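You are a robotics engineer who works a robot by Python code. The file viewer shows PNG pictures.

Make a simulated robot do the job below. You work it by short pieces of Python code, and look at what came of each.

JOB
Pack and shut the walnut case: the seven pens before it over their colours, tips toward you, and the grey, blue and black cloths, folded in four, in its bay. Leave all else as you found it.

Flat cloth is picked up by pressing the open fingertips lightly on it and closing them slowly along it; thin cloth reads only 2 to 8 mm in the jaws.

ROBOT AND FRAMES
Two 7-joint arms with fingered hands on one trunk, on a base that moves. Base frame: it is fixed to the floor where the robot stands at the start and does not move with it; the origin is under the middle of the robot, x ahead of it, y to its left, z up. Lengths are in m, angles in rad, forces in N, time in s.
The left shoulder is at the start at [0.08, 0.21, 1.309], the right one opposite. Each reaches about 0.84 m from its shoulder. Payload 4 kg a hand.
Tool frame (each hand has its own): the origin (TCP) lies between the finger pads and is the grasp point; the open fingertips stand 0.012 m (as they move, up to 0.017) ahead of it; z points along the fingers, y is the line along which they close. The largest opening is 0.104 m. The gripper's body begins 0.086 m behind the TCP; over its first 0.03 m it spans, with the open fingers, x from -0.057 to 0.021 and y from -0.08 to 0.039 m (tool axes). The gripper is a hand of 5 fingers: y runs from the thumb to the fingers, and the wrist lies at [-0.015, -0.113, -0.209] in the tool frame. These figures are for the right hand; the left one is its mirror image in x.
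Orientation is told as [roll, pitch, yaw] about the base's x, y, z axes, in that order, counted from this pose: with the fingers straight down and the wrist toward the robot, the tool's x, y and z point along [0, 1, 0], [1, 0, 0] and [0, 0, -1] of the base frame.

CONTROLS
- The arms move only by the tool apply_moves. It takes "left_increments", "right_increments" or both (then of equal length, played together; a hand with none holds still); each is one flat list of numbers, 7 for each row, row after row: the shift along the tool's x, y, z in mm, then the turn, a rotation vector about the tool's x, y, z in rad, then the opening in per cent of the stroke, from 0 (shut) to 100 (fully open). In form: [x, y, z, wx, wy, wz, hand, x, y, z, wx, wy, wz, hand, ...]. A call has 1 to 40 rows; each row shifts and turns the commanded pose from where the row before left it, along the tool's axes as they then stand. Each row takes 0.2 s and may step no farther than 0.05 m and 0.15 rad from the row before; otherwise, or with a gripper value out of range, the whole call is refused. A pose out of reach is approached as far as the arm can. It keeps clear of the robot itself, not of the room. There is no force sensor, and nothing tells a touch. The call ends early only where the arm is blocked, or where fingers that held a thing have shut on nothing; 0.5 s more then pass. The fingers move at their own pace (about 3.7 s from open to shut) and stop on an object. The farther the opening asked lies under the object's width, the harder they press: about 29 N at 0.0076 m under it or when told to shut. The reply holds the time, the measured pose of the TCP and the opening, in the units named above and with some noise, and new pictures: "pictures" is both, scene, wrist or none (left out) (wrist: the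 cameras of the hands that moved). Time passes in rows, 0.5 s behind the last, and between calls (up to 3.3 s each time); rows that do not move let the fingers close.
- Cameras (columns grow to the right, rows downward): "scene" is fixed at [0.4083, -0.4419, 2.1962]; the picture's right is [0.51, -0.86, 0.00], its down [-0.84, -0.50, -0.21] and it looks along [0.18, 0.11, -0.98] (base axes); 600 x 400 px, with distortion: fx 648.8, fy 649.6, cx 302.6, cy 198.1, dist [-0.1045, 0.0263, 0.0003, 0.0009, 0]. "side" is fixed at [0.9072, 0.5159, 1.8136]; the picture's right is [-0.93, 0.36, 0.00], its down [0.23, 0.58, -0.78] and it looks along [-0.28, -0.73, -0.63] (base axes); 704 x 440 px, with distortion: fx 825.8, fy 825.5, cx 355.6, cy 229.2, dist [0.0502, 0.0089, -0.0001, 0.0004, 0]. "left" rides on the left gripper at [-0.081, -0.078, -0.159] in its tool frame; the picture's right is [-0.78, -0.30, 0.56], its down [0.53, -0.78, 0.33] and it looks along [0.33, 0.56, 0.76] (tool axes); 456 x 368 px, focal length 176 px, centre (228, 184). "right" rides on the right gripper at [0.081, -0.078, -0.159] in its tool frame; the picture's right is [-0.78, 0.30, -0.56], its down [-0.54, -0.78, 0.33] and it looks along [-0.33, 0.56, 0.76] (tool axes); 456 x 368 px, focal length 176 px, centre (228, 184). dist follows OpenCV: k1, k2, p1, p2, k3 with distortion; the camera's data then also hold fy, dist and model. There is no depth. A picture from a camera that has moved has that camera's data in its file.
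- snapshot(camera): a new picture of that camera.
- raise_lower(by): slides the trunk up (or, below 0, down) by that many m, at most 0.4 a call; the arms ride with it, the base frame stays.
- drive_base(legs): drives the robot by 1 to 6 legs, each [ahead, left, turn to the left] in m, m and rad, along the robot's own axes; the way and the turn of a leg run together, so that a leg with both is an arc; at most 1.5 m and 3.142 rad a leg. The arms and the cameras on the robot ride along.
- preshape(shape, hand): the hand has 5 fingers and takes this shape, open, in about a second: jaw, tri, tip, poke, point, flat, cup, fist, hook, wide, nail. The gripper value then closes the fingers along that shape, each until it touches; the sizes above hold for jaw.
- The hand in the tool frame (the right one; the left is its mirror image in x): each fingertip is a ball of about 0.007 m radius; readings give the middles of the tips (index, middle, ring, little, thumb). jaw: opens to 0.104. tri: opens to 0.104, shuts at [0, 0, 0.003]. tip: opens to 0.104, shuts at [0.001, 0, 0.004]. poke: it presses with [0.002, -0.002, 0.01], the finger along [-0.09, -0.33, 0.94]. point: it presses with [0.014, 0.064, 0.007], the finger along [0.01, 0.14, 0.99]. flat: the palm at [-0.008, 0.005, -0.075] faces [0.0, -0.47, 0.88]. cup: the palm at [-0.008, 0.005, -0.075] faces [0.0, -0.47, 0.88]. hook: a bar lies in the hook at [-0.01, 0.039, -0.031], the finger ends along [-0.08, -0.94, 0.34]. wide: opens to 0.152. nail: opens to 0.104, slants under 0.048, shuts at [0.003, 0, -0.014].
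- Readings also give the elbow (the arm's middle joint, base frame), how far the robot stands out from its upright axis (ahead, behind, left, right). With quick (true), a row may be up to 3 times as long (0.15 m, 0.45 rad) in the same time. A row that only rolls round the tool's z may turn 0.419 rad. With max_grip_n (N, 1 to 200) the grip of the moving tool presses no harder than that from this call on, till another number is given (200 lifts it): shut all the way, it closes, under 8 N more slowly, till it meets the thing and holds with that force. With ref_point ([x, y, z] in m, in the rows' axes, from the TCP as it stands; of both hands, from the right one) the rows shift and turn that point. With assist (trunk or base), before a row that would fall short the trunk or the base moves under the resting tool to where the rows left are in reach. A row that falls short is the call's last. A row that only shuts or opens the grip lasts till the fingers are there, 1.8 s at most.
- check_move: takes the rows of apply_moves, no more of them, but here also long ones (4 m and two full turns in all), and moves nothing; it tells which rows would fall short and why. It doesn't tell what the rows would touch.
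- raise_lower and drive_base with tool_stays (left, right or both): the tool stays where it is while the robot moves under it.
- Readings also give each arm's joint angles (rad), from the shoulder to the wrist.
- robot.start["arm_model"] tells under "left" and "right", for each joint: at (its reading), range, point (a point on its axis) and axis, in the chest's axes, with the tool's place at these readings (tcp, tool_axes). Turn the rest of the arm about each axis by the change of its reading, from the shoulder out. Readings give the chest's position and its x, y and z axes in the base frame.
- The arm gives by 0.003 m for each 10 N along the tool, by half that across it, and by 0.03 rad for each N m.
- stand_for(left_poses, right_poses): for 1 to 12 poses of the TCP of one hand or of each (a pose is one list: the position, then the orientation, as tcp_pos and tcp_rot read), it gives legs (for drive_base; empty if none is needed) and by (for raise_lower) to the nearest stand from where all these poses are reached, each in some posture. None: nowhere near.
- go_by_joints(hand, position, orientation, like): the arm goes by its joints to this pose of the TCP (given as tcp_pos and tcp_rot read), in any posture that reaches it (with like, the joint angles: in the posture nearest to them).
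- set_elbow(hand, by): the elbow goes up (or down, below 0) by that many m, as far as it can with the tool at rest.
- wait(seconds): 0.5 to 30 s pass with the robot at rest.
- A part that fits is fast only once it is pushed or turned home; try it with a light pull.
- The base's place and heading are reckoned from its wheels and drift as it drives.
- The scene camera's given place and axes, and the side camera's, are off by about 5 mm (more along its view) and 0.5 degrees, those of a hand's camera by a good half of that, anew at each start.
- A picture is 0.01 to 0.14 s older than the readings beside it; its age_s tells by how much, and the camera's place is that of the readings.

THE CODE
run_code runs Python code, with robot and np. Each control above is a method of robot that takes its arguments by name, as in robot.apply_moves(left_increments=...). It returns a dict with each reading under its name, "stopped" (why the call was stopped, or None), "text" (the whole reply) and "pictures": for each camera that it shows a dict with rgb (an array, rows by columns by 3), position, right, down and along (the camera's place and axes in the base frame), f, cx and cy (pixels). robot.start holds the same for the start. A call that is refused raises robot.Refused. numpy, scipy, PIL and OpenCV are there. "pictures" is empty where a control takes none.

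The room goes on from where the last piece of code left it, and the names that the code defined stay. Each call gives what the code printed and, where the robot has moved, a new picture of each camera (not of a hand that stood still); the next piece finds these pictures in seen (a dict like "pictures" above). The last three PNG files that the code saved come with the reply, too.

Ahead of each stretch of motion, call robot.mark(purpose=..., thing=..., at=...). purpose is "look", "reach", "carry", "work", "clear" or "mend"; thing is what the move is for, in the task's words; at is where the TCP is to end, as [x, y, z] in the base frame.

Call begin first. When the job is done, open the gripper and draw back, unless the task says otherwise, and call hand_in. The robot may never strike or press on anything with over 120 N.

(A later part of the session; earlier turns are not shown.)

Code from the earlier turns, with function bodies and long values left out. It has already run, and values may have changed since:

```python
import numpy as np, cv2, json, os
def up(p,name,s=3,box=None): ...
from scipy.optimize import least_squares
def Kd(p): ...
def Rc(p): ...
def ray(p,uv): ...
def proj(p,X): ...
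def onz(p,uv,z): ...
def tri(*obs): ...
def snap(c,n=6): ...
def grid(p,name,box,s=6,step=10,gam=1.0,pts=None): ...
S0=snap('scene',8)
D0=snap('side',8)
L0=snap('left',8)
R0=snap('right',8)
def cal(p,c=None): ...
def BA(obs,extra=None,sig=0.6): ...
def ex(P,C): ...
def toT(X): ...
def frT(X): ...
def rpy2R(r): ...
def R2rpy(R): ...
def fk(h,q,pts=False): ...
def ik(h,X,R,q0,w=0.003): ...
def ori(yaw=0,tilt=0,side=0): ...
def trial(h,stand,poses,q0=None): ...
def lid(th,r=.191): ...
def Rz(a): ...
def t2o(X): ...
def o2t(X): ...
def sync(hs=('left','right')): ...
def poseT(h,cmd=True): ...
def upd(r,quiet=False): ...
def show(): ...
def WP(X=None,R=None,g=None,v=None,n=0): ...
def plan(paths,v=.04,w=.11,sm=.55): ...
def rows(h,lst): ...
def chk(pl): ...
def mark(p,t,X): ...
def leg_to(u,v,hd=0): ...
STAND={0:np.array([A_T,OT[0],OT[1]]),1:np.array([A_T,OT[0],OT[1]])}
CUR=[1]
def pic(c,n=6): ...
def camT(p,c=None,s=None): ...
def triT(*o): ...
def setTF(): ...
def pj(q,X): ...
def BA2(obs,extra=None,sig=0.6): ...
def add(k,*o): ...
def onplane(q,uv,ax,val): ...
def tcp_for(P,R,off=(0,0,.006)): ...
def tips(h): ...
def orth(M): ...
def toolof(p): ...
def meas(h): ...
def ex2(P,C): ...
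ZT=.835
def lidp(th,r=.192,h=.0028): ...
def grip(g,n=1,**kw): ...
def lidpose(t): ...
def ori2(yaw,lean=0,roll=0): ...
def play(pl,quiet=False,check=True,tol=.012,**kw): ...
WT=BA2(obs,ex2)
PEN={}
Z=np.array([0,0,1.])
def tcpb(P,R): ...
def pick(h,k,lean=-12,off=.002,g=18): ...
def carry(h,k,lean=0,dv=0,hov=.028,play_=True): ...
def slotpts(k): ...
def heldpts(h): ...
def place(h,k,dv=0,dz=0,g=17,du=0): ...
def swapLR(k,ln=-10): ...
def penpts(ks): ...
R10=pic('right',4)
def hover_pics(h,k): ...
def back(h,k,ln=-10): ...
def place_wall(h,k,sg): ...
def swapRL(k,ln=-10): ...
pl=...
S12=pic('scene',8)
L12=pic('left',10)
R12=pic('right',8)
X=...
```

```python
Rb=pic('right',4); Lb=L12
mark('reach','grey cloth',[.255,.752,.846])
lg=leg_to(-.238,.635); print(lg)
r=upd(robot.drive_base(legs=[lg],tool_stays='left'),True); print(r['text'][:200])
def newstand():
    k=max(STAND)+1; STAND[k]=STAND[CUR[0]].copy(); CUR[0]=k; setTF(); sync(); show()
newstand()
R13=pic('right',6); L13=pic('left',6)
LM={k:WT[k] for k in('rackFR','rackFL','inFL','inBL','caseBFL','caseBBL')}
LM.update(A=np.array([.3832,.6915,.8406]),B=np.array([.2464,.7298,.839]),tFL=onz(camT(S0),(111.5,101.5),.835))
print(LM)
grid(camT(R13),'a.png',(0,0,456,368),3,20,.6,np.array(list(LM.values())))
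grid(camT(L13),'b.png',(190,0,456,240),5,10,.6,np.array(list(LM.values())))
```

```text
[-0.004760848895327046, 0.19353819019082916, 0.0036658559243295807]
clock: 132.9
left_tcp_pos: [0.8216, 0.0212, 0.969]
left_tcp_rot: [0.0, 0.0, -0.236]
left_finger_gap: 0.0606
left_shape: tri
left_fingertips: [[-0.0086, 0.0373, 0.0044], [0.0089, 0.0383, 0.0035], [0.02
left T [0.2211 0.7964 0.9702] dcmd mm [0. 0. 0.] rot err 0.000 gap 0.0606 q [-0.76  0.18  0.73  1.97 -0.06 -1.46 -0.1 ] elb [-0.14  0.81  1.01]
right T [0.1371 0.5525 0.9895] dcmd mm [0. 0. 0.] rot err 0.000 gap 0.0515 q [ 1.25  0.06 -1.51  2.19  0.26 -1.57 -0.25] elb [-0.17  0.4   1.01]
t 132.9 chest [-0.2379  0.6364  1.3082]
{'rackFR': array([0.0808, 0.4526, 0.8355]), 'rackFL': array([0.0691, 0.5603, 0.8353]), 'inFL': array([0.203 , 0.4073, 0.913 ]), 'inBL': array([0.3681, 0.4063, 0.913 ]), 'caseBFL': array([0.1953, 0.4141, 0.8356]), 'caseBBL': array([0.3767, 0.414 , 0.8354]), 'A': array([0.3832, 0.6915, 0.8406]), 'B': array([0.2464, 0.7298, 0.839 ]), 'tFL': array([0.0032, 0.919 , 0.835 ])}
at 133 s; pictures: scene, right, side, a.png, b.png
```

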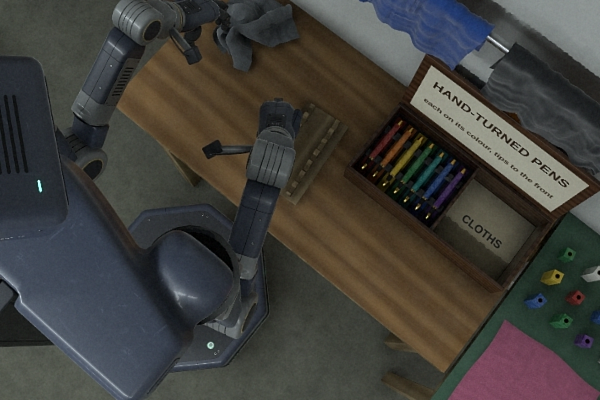

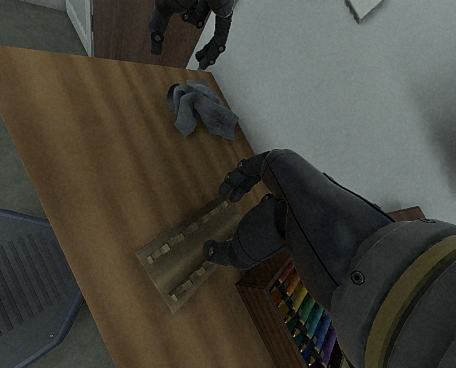

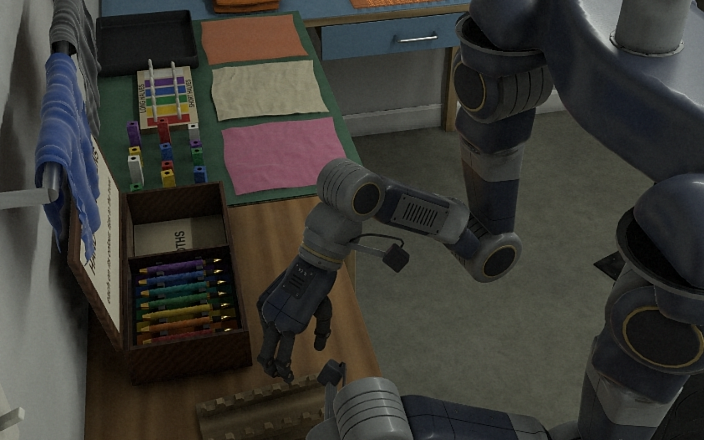

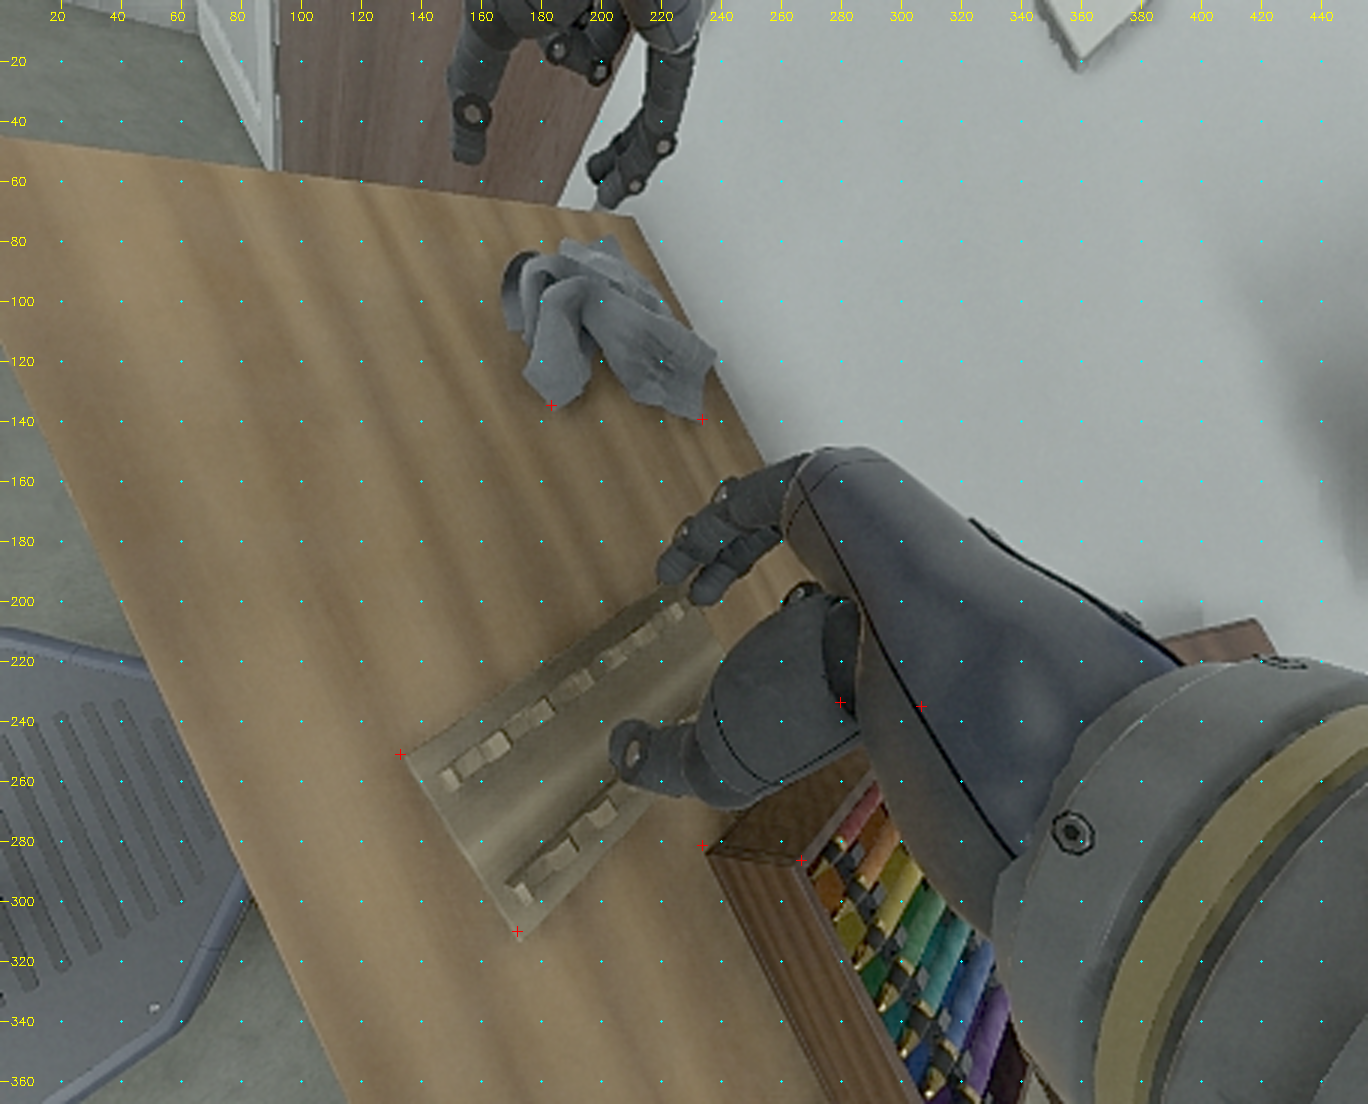

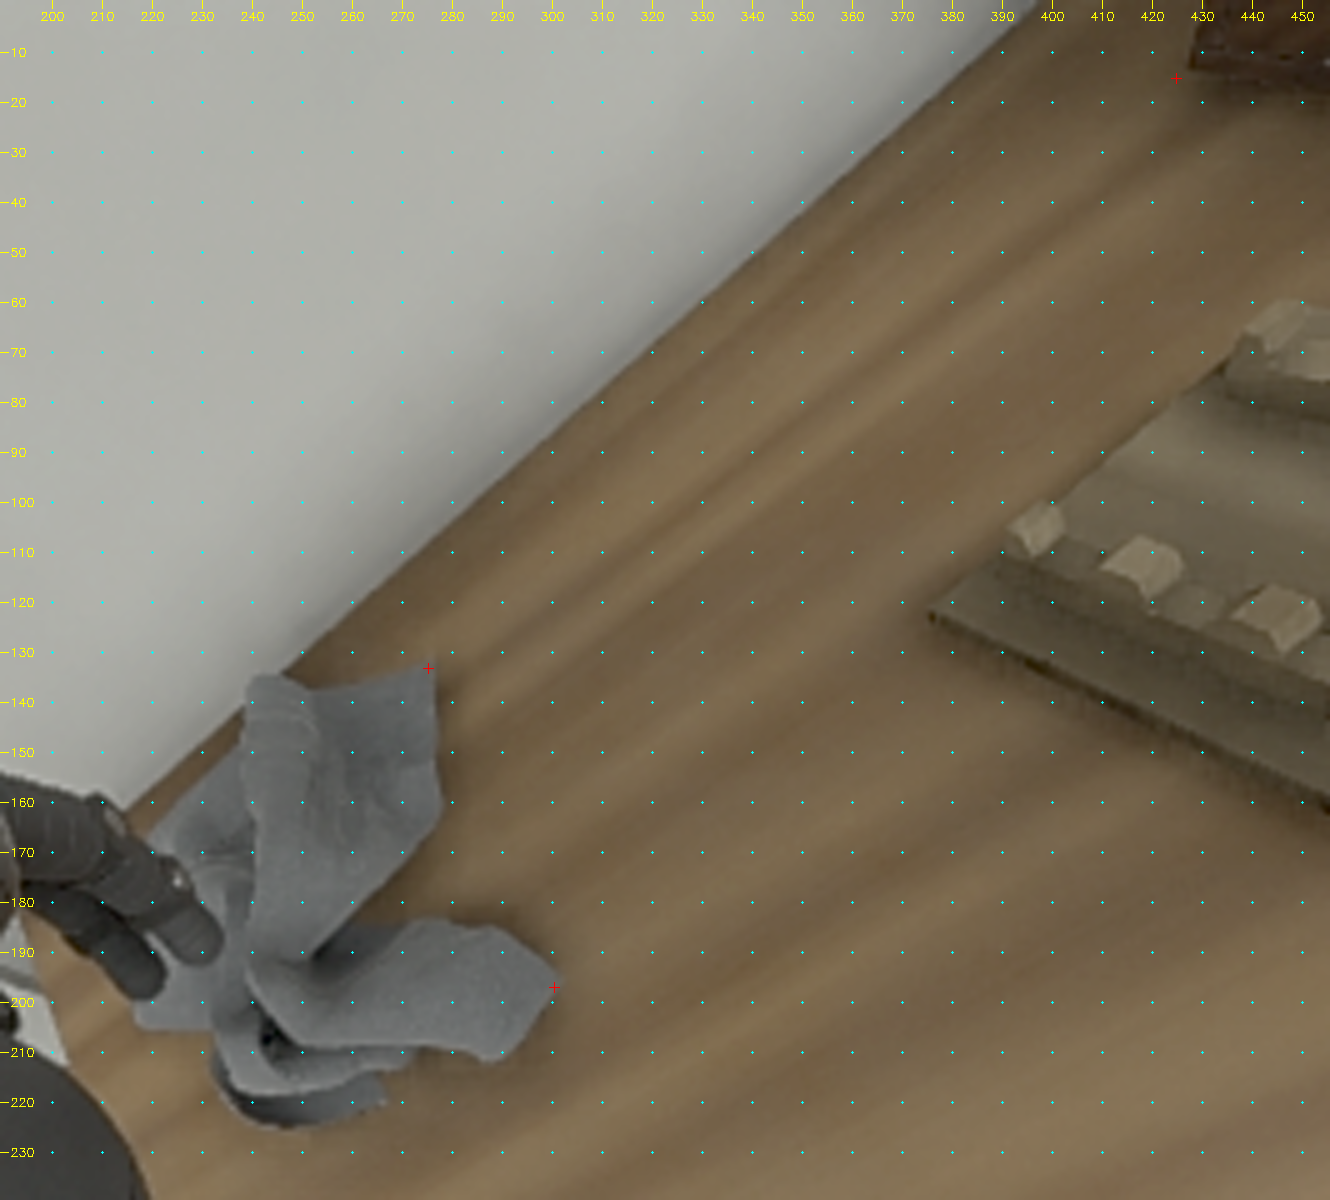

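```python
def localize(o):
    s0=STAND[CUR[0]].copy()
    f=lambda s:np.concatenate([pj(camT(p,None,s),np.array(X))-uv for p,X,uv in o]+[(s-s0)/.03])
    s=least_squares(f,s0,x_scale=.01); STAND[CUR[0]]=s.x; setTF(); print('shift',s.x-s0,'res',np.round(s.fun[:-3],1))
localize([(R13,LM['rackFL'],(134.7,252)),(R13,LM['rackFR'],(173,313)),(R13,LM['caseBFL'],(234.7,283.3)),(R13,LM['inFL'],(268,288)),(R13,LM['A'],(234,139.5)),(R13,LM['B'],(184.5,136)),
          (L13,LM['A'],(276,131.7)),(L13,LM['B'],(301.7,195.7)),(L13,LM['caseBBL'],(427.3,13.3))])
LM['rackBL']=onz(camT(L13),(375.3,123),.836); print(LM['rackBL'])
Rb_=ori2(-22,0); PB=np.array([.2545,.751,ZT+.0115])
mark('reach','grey cloth',PB)
r=play(plan({'left':[WP(PB+[-.003,.008,.05],Rb_,56),WP(PB+Z*.008,v=.02),WP(PB,v=.005)]}))
print(r['left_fingertips'])
L14=pic('left',4); R14=pic('right',4)
grid(camT(L14),'a.png',(160,120,330,300),6,10,.7,tips('left')[[0,1,4]])
grid(camT(R14),'b.png',(130,40,270,170),7,10,.7,tips('left')[[0,1,4]])
```

```text
shift [-0.0009 -0.0005 -0.0031] res [-0.4  0.6  0.2 -1.1 -0.2 -0.4 -0.4  0.2  0.2  1.  -0.2 -0.2  0.5  0.1  0.3 -0.2 -0.3 -0.1]
[0.2765 0.5831 0.836 ]
left T [0.2548 0.7523 0.8456] dcmd mm [ 0.3  1.3 -0.9] rot err 0.005 gap 0.0569 q [-0.73  0.16  0.67  1.53  0.12 -1.05 -0.39] elb [-0.14  0.82  1.01]
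right T [0.1367 0.5557 0.9895] dcmd mm [-0. -0.  0.] rot err 0.000 gap 0.0515 q [ 1.25  0.06 -1.51  2.19  0.26 -1.57 -0.25] elb [-0.17  0.41  1.01]
t 135.7 chest [-0.2382  0.6393  1.3082]
[[-0.0077, 0.036, 0.0048], [0.0093, 0.036, 0.0037], [0.0246, -0.0067, -0.0549], [0.0367, -0.008, -0.0618], [-0.0003, -0.0368, 0.0029]]
at 136 s; pictures: scene, left, side, a.png, b.png
```

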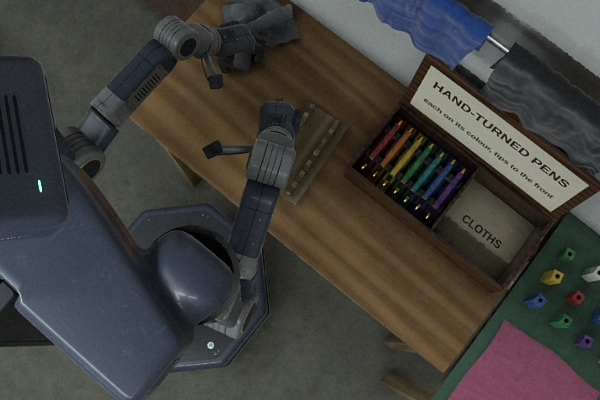

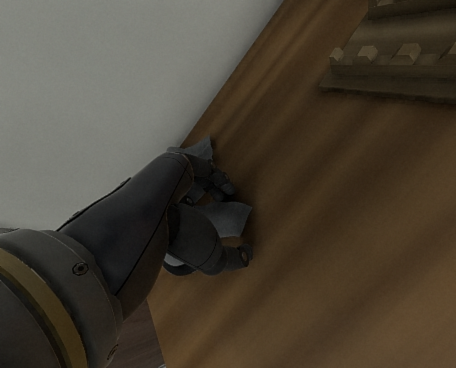

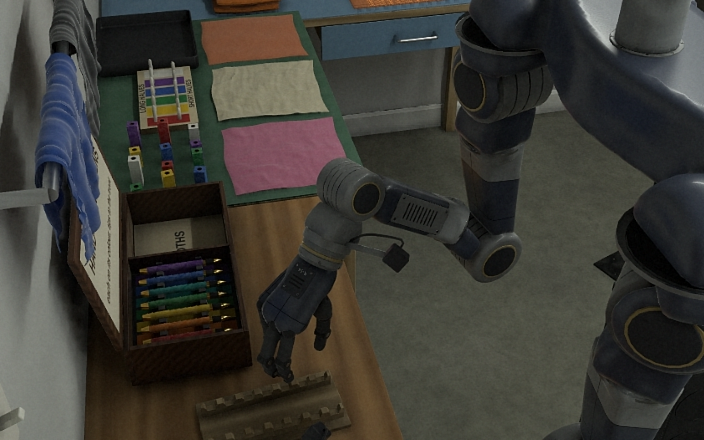

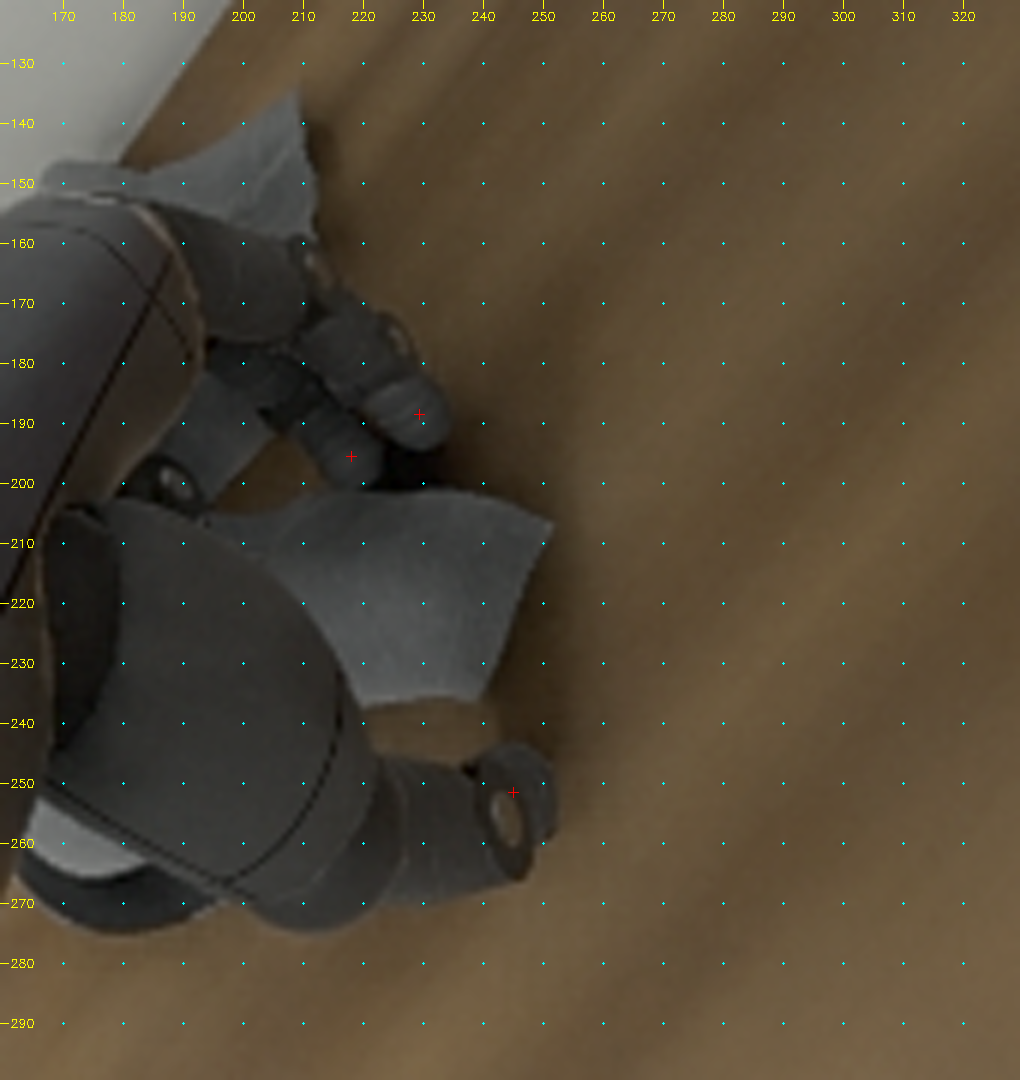

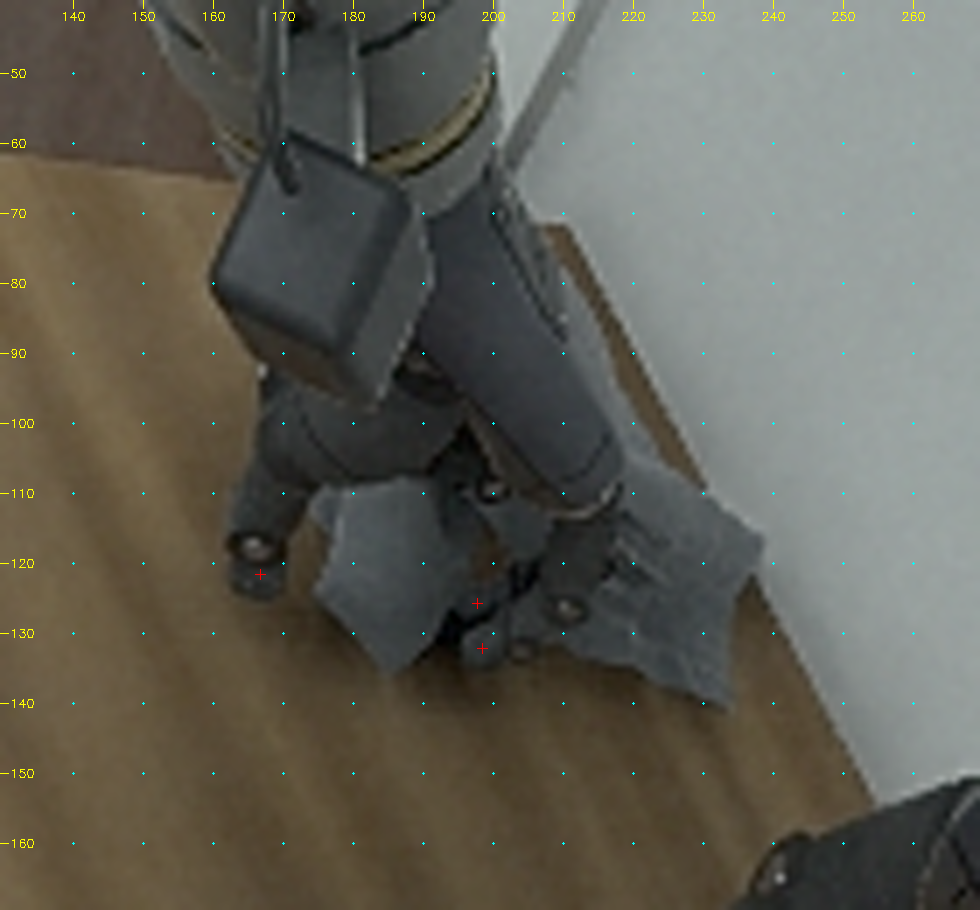

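```python
r=grip({'left':0},n=2,max_grip_n=20); print(r['left_fingertips'])
L15=pic('left',3); R15=pic('right',3)
grid(camT(L15),'a.png',(160,120,330,300),5,10,.7)
grid(camT(R15),'b.png',(130,40,270,170),6,10,.7)
```

```text
left T [0.2548 0.7522 0.8458] dcmd mm [ 0.3  1.2 -0.7] rot err 0.005 gap 0.0 q [-0.73  0.16  0.67  1.53  0.12 -1.05 -0.39] elb [-0.14  0.82  1.01]
right T [0.1367 0.5557 0.9895] dcmd mm [-0. -0. -0.] rot err 0.000 gap 0.0515 q [ 1.25  0.06 -1.51  2.19  0.26 -1.57 -0.25] elb [-0.17  0.41  1.01]
t 139.4 chest [-0.2383  0.6394  1.3082]
[[-0.0077, -0.0004, 0.0024], [0.0086, 0.0037, 0.0046], [0.025, -0.0078, -0.0614], [0.0364, -0.0065, -0.0684], [0.001, -0.0062, 0.0039]]
at 139 s; pictures: scene, left, side, a.png, b.png
```

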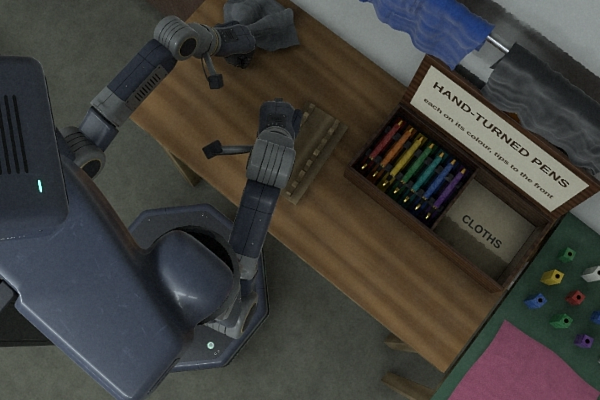

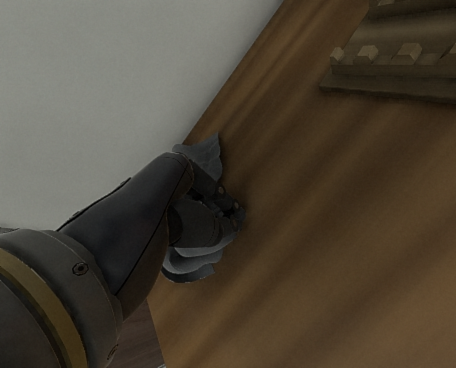

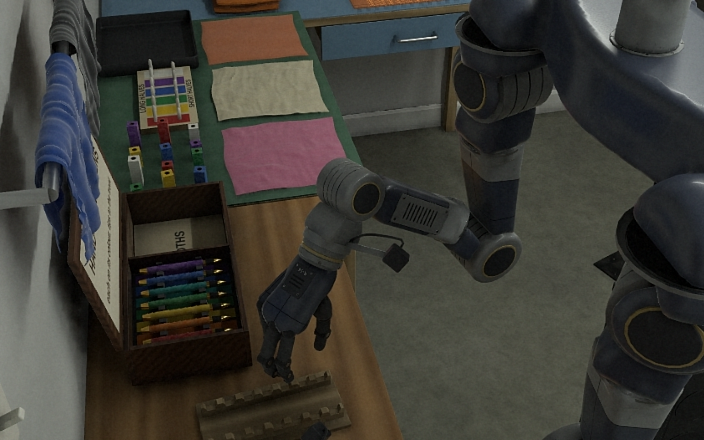

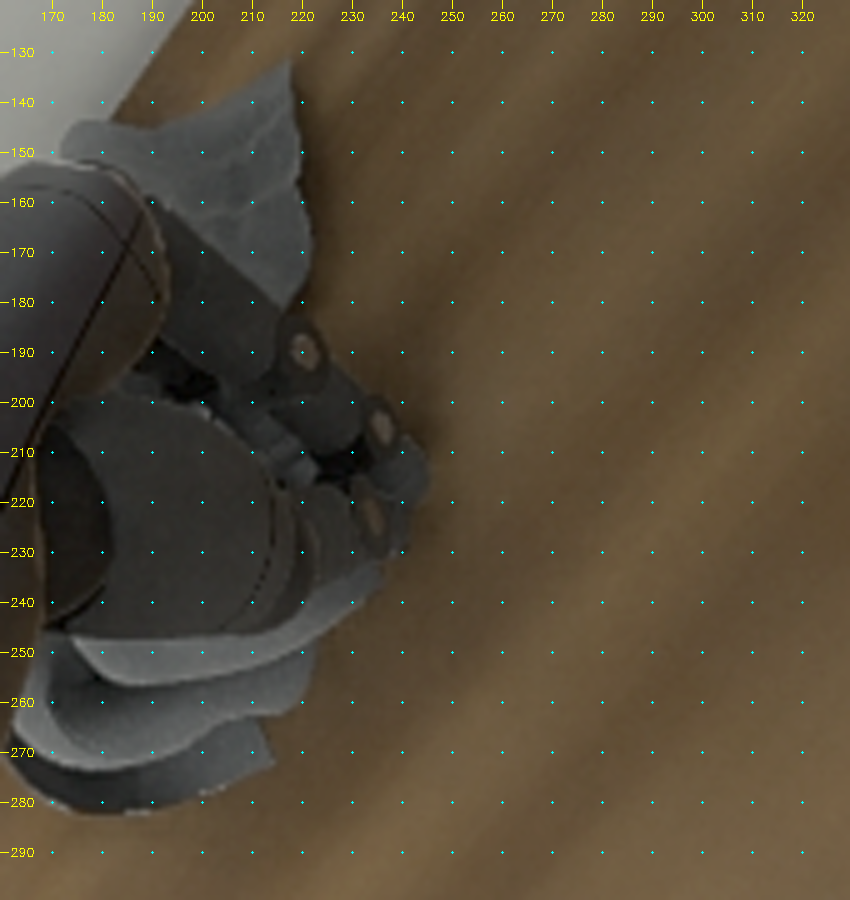

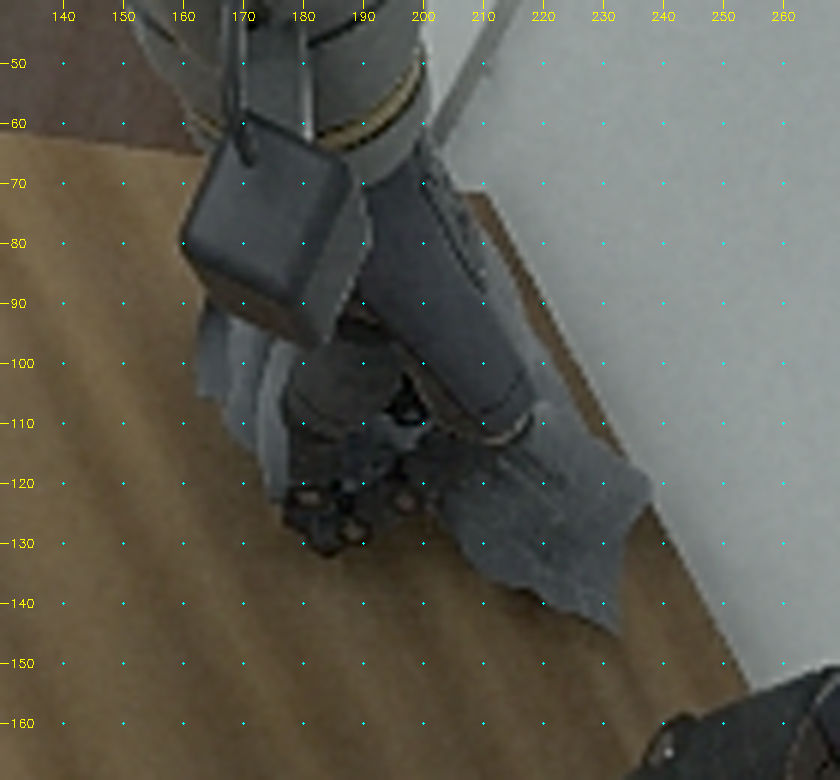

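```python
mark('work','grey cloth',[.225,.79,.885])
r=play(plan({'left':[WP(PB+[0,0,.015],v=.01),WP([.235,.765,.885],ori2(-32,0),v=.02)]})); print(r['left_fingertips'])
L15=pic('left',4); R15=pic('right',4)
grid(camT(L15),'a.png',(150,120,330,320),5,10,.7)
grid(camT(R15),'b.png',(130,40,270,170),7,10,.7)
```

```text
left T [0.2356 0.7666 0.8845] dcmd mm [ 0.6  1.6 -0.5] rot err 0.003 gap 0.0 q [-0.65  0.16  0.68  1.67  0.27 -1.25 -0.63] elb [-0.14  0.82  1.01]
right T [0.1368 0.5559 0.9895] dcmd mm [ 0.1  0.1 -0. ] rot err 0.000 gap 0.0515 q [ 1.25  0.06 -1.51  2.19  0.26 -1.57 -0.25] elb [-0.17  0.41  1.01]
t 140.8 chest [-0.2383  0.6394  1.3082]
[[-0.0077, -0.0004, 0.0024], [0.0086, 0.0037, 0.0046], [0.0246, -0.0039, -0.0663], [0.0365, -0.0046, -0.0702], [0.001, -0.0062, 0.0039]]
at 141 s; pictures: scene, left, side, a.png, b.png
```

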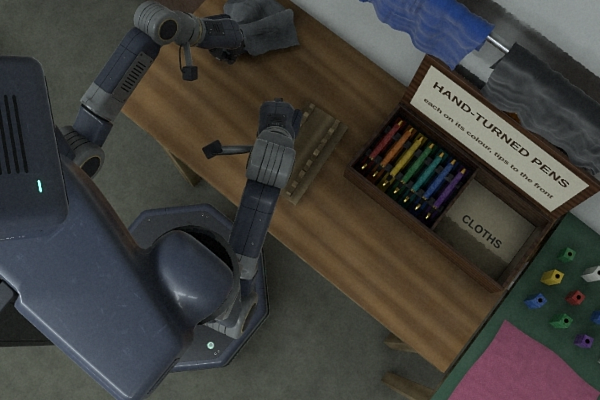

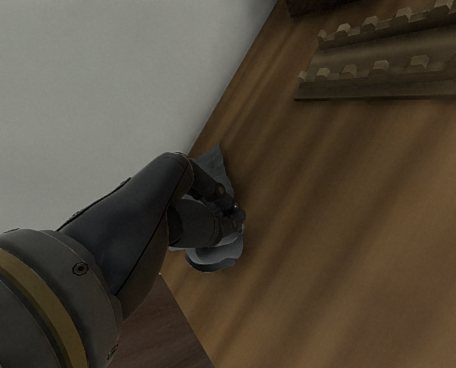

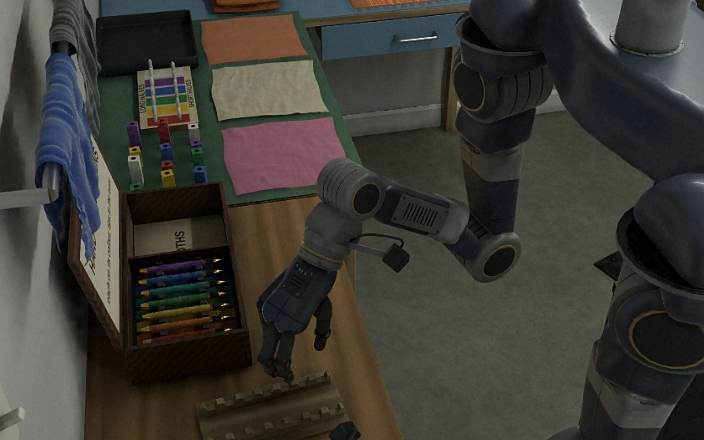

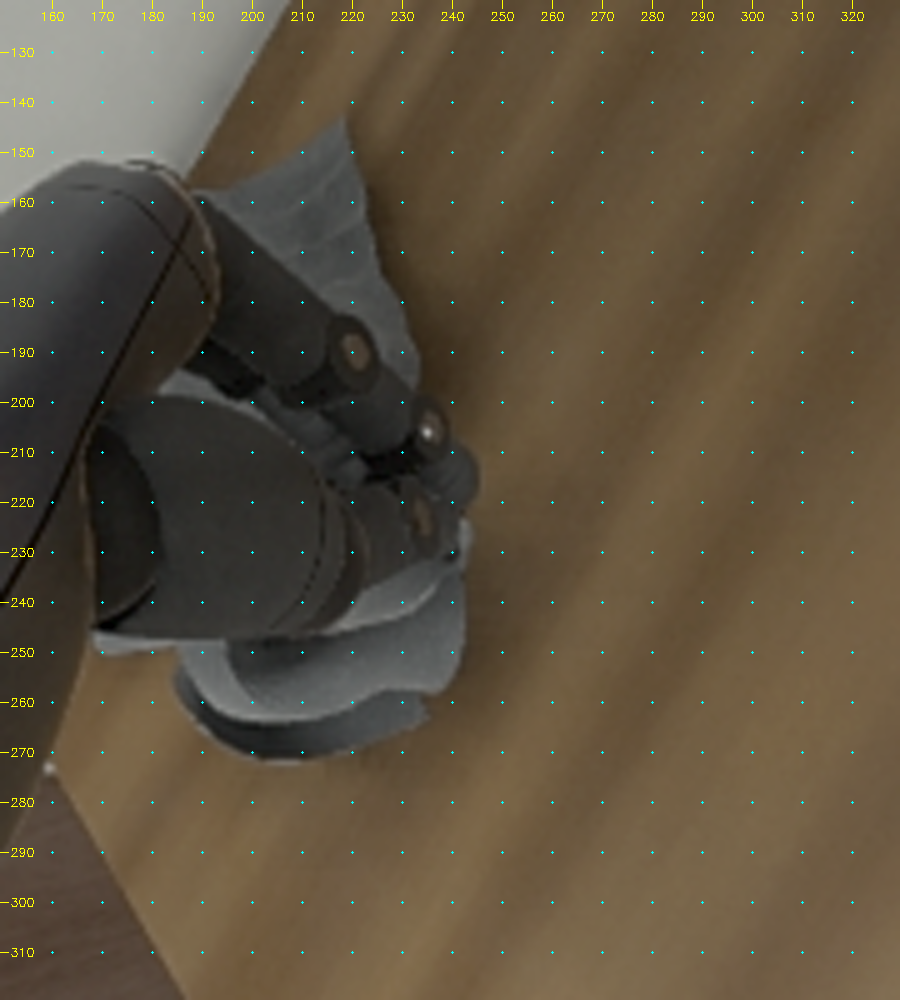

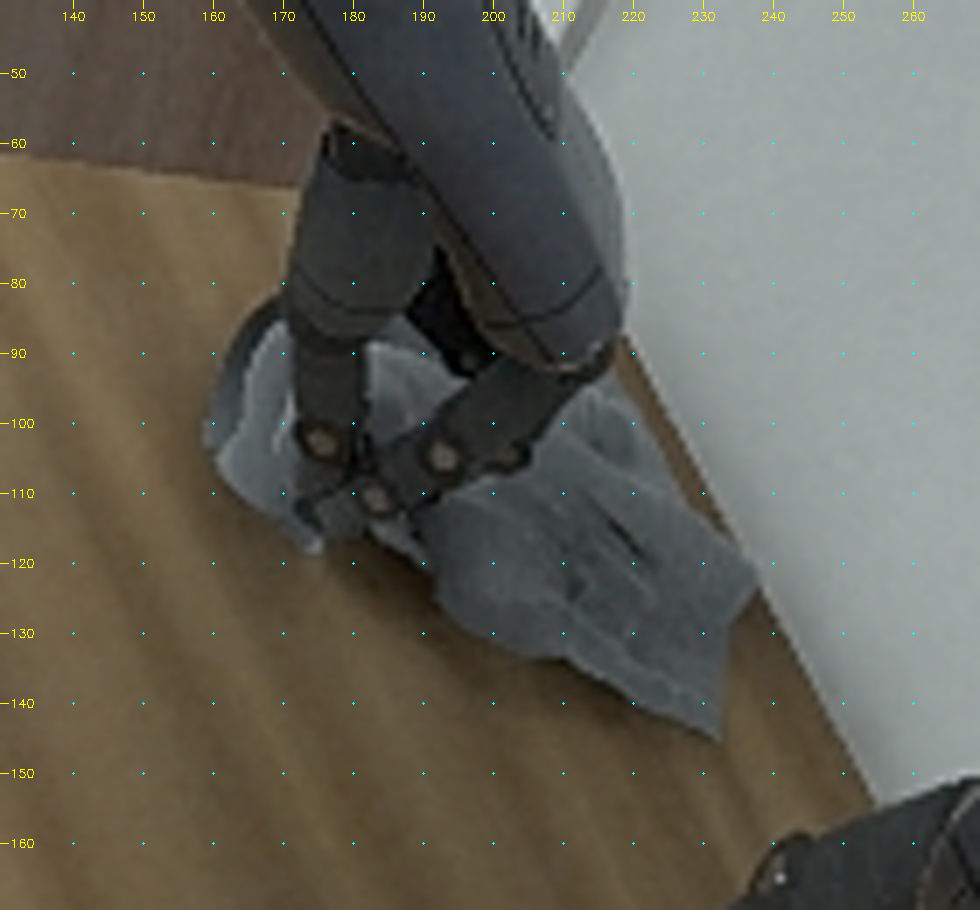

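```python
A=triT((L15,(218.3,142.7)),(R15,(232.3,145.5))); print(A)
RA=ori(55,12)
mark('reach','grey cloth',[.37,.71,.846])
r=play(plan({'left':[WP([.21,.79,.89],ori2(-60,0)),WP([.2,.81,.89],ori2(-80,0))],'right':[WP([.29,.61,.95],ori(48,8),52),WP([.355,.675,.90],RA,v=.03)]}))
L16=pic('left',4); R16=pic('right',4); S16=pic('scene',4)
grid(camT(L16),'a.png',(100,60,360,320),4,10,.7)
grid(camT(R16),'b.png',(90,90,310,300),5,10,.7,tips('right')[[0,1,4]])
grid(camT(S16),'c.png',(150,0,340,130),6,10,.7)
```

```text
(array([0.3716, 0.6809, 0.8372]), [array([0.2, 0.1]), array([ 0.1, -0.1])])
left T [0.2    0.8115 0.8899] dcmd mm [-0.   1.5 -0.1] rot err 0.003 gap 0.0 q [-0.31  0.37  0.69  1.48  0.42 -1.85 -1.63] elb [-0.08  0.81  1.02]
right T [0.355  0.6754 0.9002] dcmd mm [0.  0.4 0.2] rot err 0.004 gap 0.0536 q [ 0.23  0.78 -1.11  1.12  0.74 -0.75 -0.33] elb [0.04 0.37 1.09]
t 143.3 chest [-0.2371  0.6397  1.3083]
at 143 s; pictures: scene, right, left, side, a.png, b.png, c.png
```

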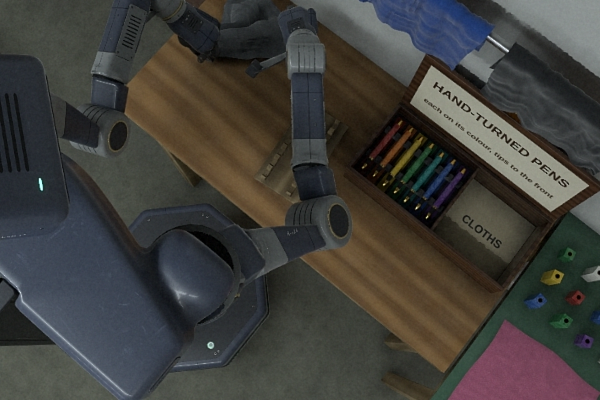

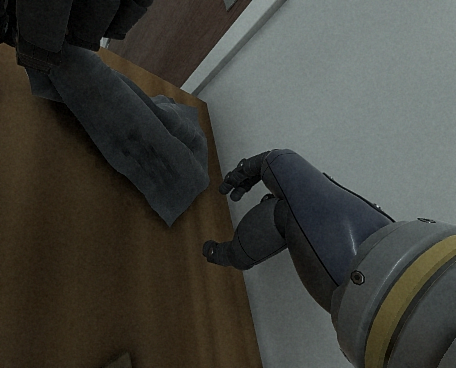

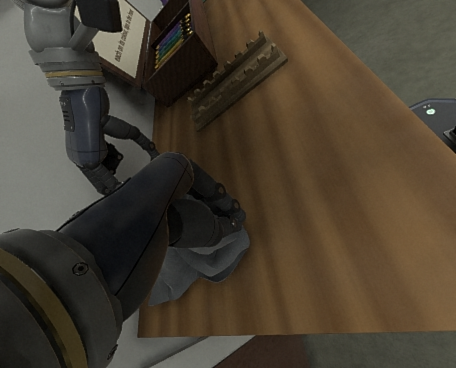

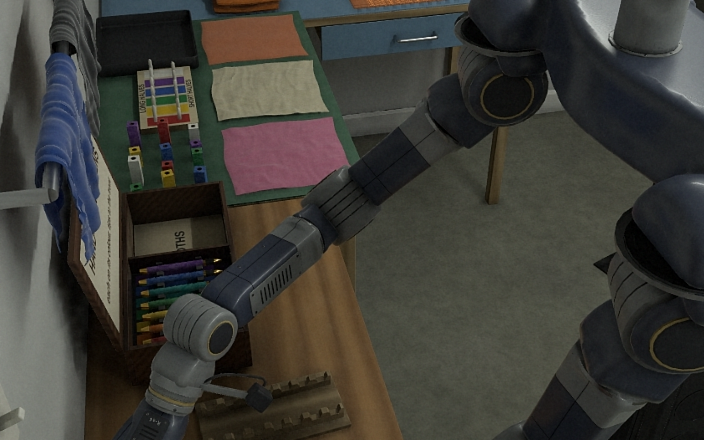

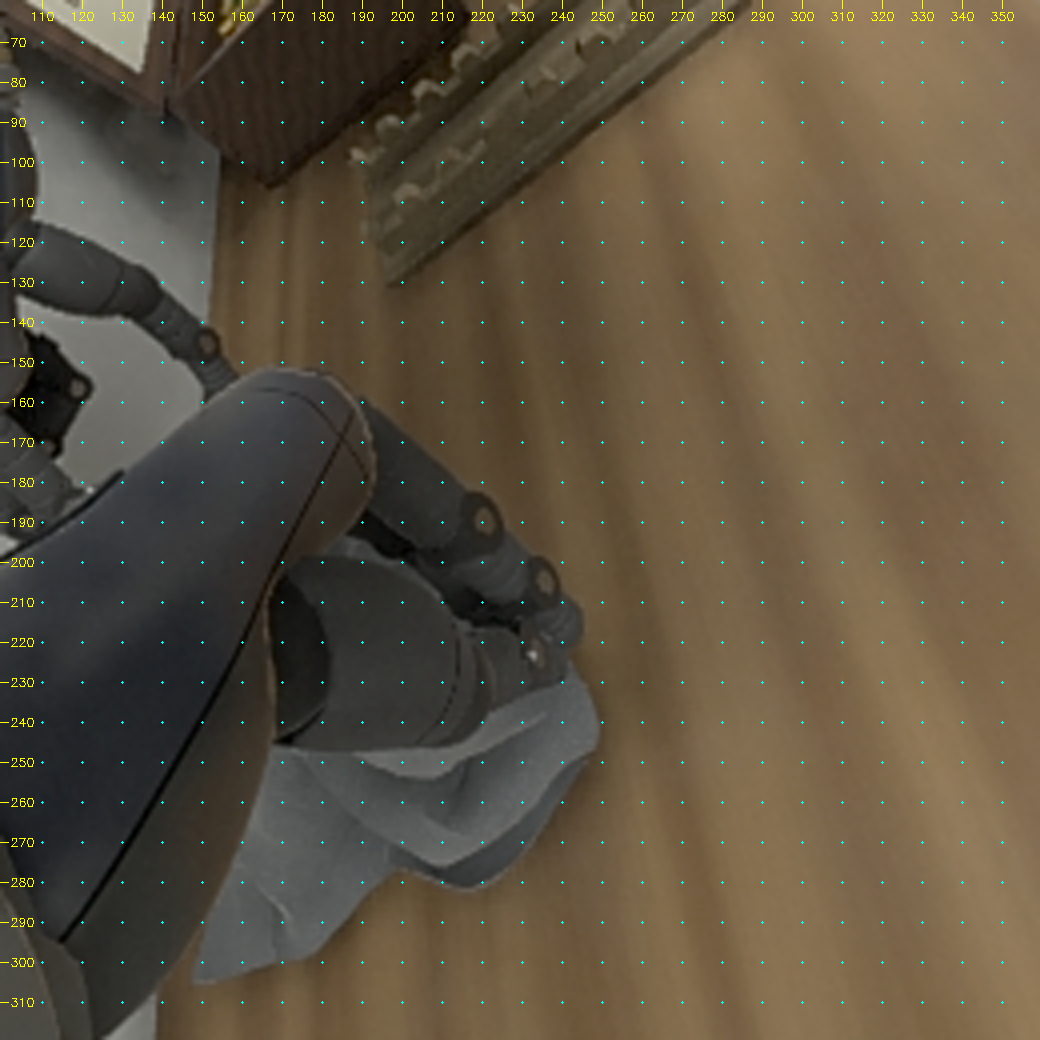

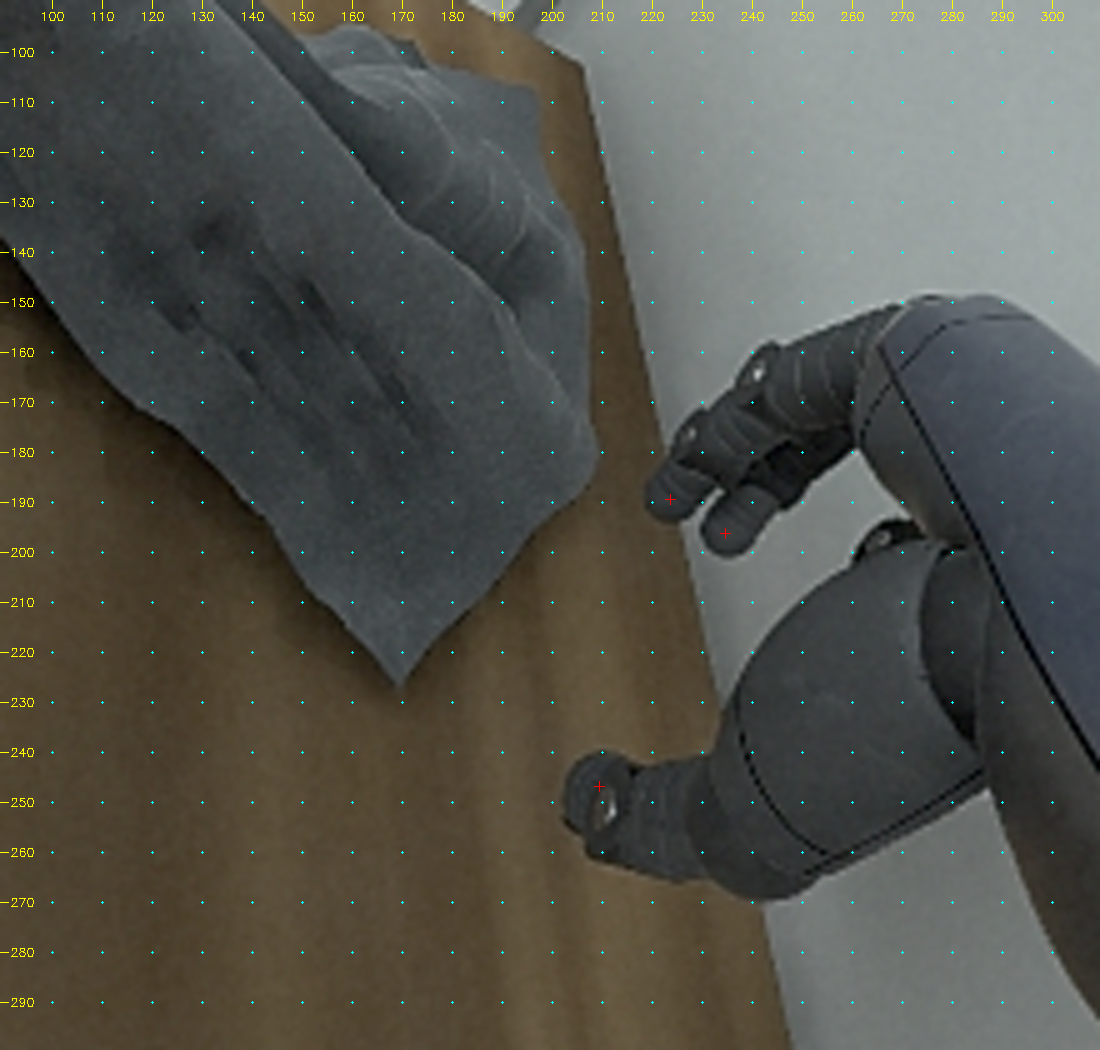

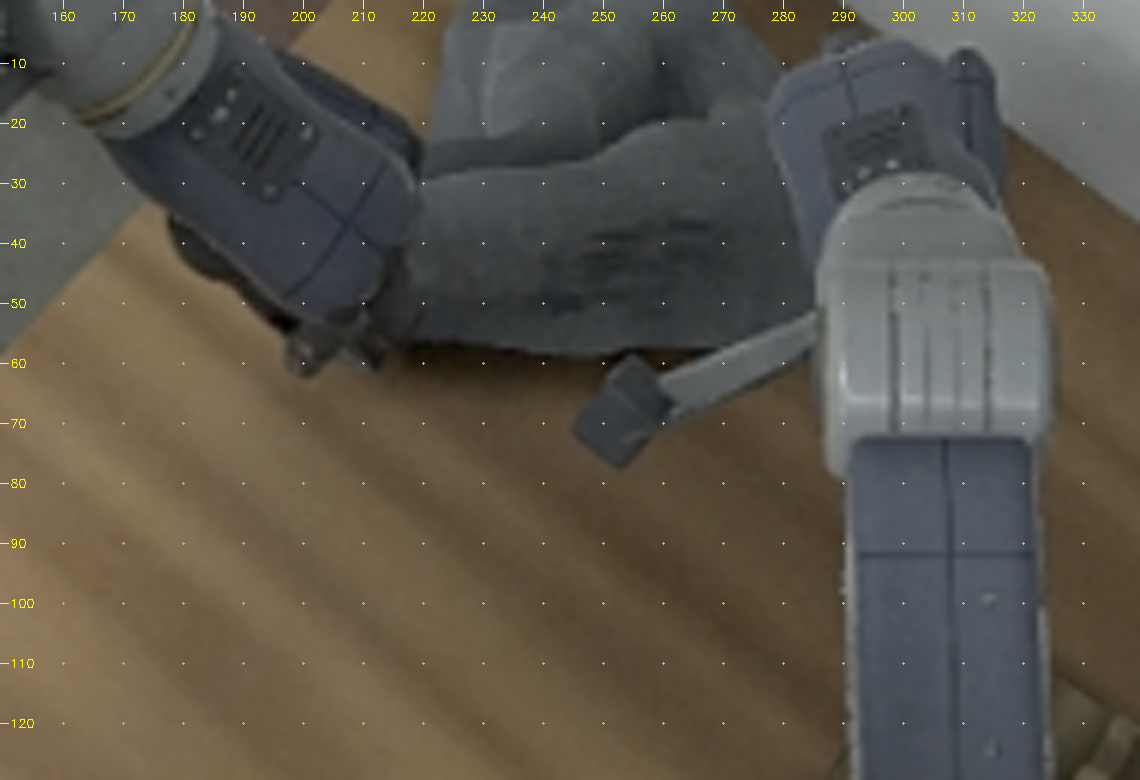

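```python
q=camT(R16); A=onz(q,(169.5,227),.838); E1=onz(q,(127,175),.838); E2=onz(q,(192,198),.845); print(A,E1,E2)
e=(E1-A)[:2]; e/=np.linalg.norm(e); nrm=np.array([e[1],-e[0]]); yaw=np.degrees(np.arctan2(nrm[1],nrm[0])); print(e,nrm,yaw)
PA=np.append(A[:2]+e*.02+nrm*.024,ZT+.0105); RA=ori2(yaw,0)
print(PA, PA+RA@np.array([-.058,.045,-.05]))
mark('reach','grey cloth',PA)
r=play(plan({'right':[WP(PA+Z*.025,RA,38,v=.02),WP(PA+Z*.006,v=.012),WP(PA,v=.005)]})); print(r['right_fingertips'])
R17=pic('right',3); grid(camT(R17),'a.png',(110,130,290,300),5,10,.7,tips('right')[[0,1,4]])
```

```text
[0.3268 0.6778 0.838 ] [0.2836 0.7403 0.838 ] [0.361  0.7118 0.845 ]
[-0.5688  0.8225] [0.8225 0.5688] 34.665237199806434
[0.3352 0.7079 0.8455] [0.4052 0.6858 0.8955]
left T [0.2003 0.8116 0.8898] dcmd mm [ 0.3  1.6 -0.2] rot err 0.004 gap 0.0 q [-0.31  0.37  0.69  1.48  0.42 -1.85 -1.62] elb [-0.08  0.81  1.02]
right T [0.335  0.7083 0.8455] dcmd mm [-0.1  0.4 -0. ] rot err 0.006 gap 0.0387 q [ 0.    0.76 -1.03  0.93  0.49 -0.79  0.24] elb [0.04 0.41 1.08]
t 145.9 chest [-0.2369  0.6399  1.3075]
[[0.0075, 0.0263, 0.0036], [-0.0087, 0.0275, 0.0039], [-0.0249, -0.0065, -0.0557], [-0.037, -0.0083, -0.0621], [-0.0007, -0.0283, 0.0036]]
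at 146 s; pictures: scene, right, side, a.png
```

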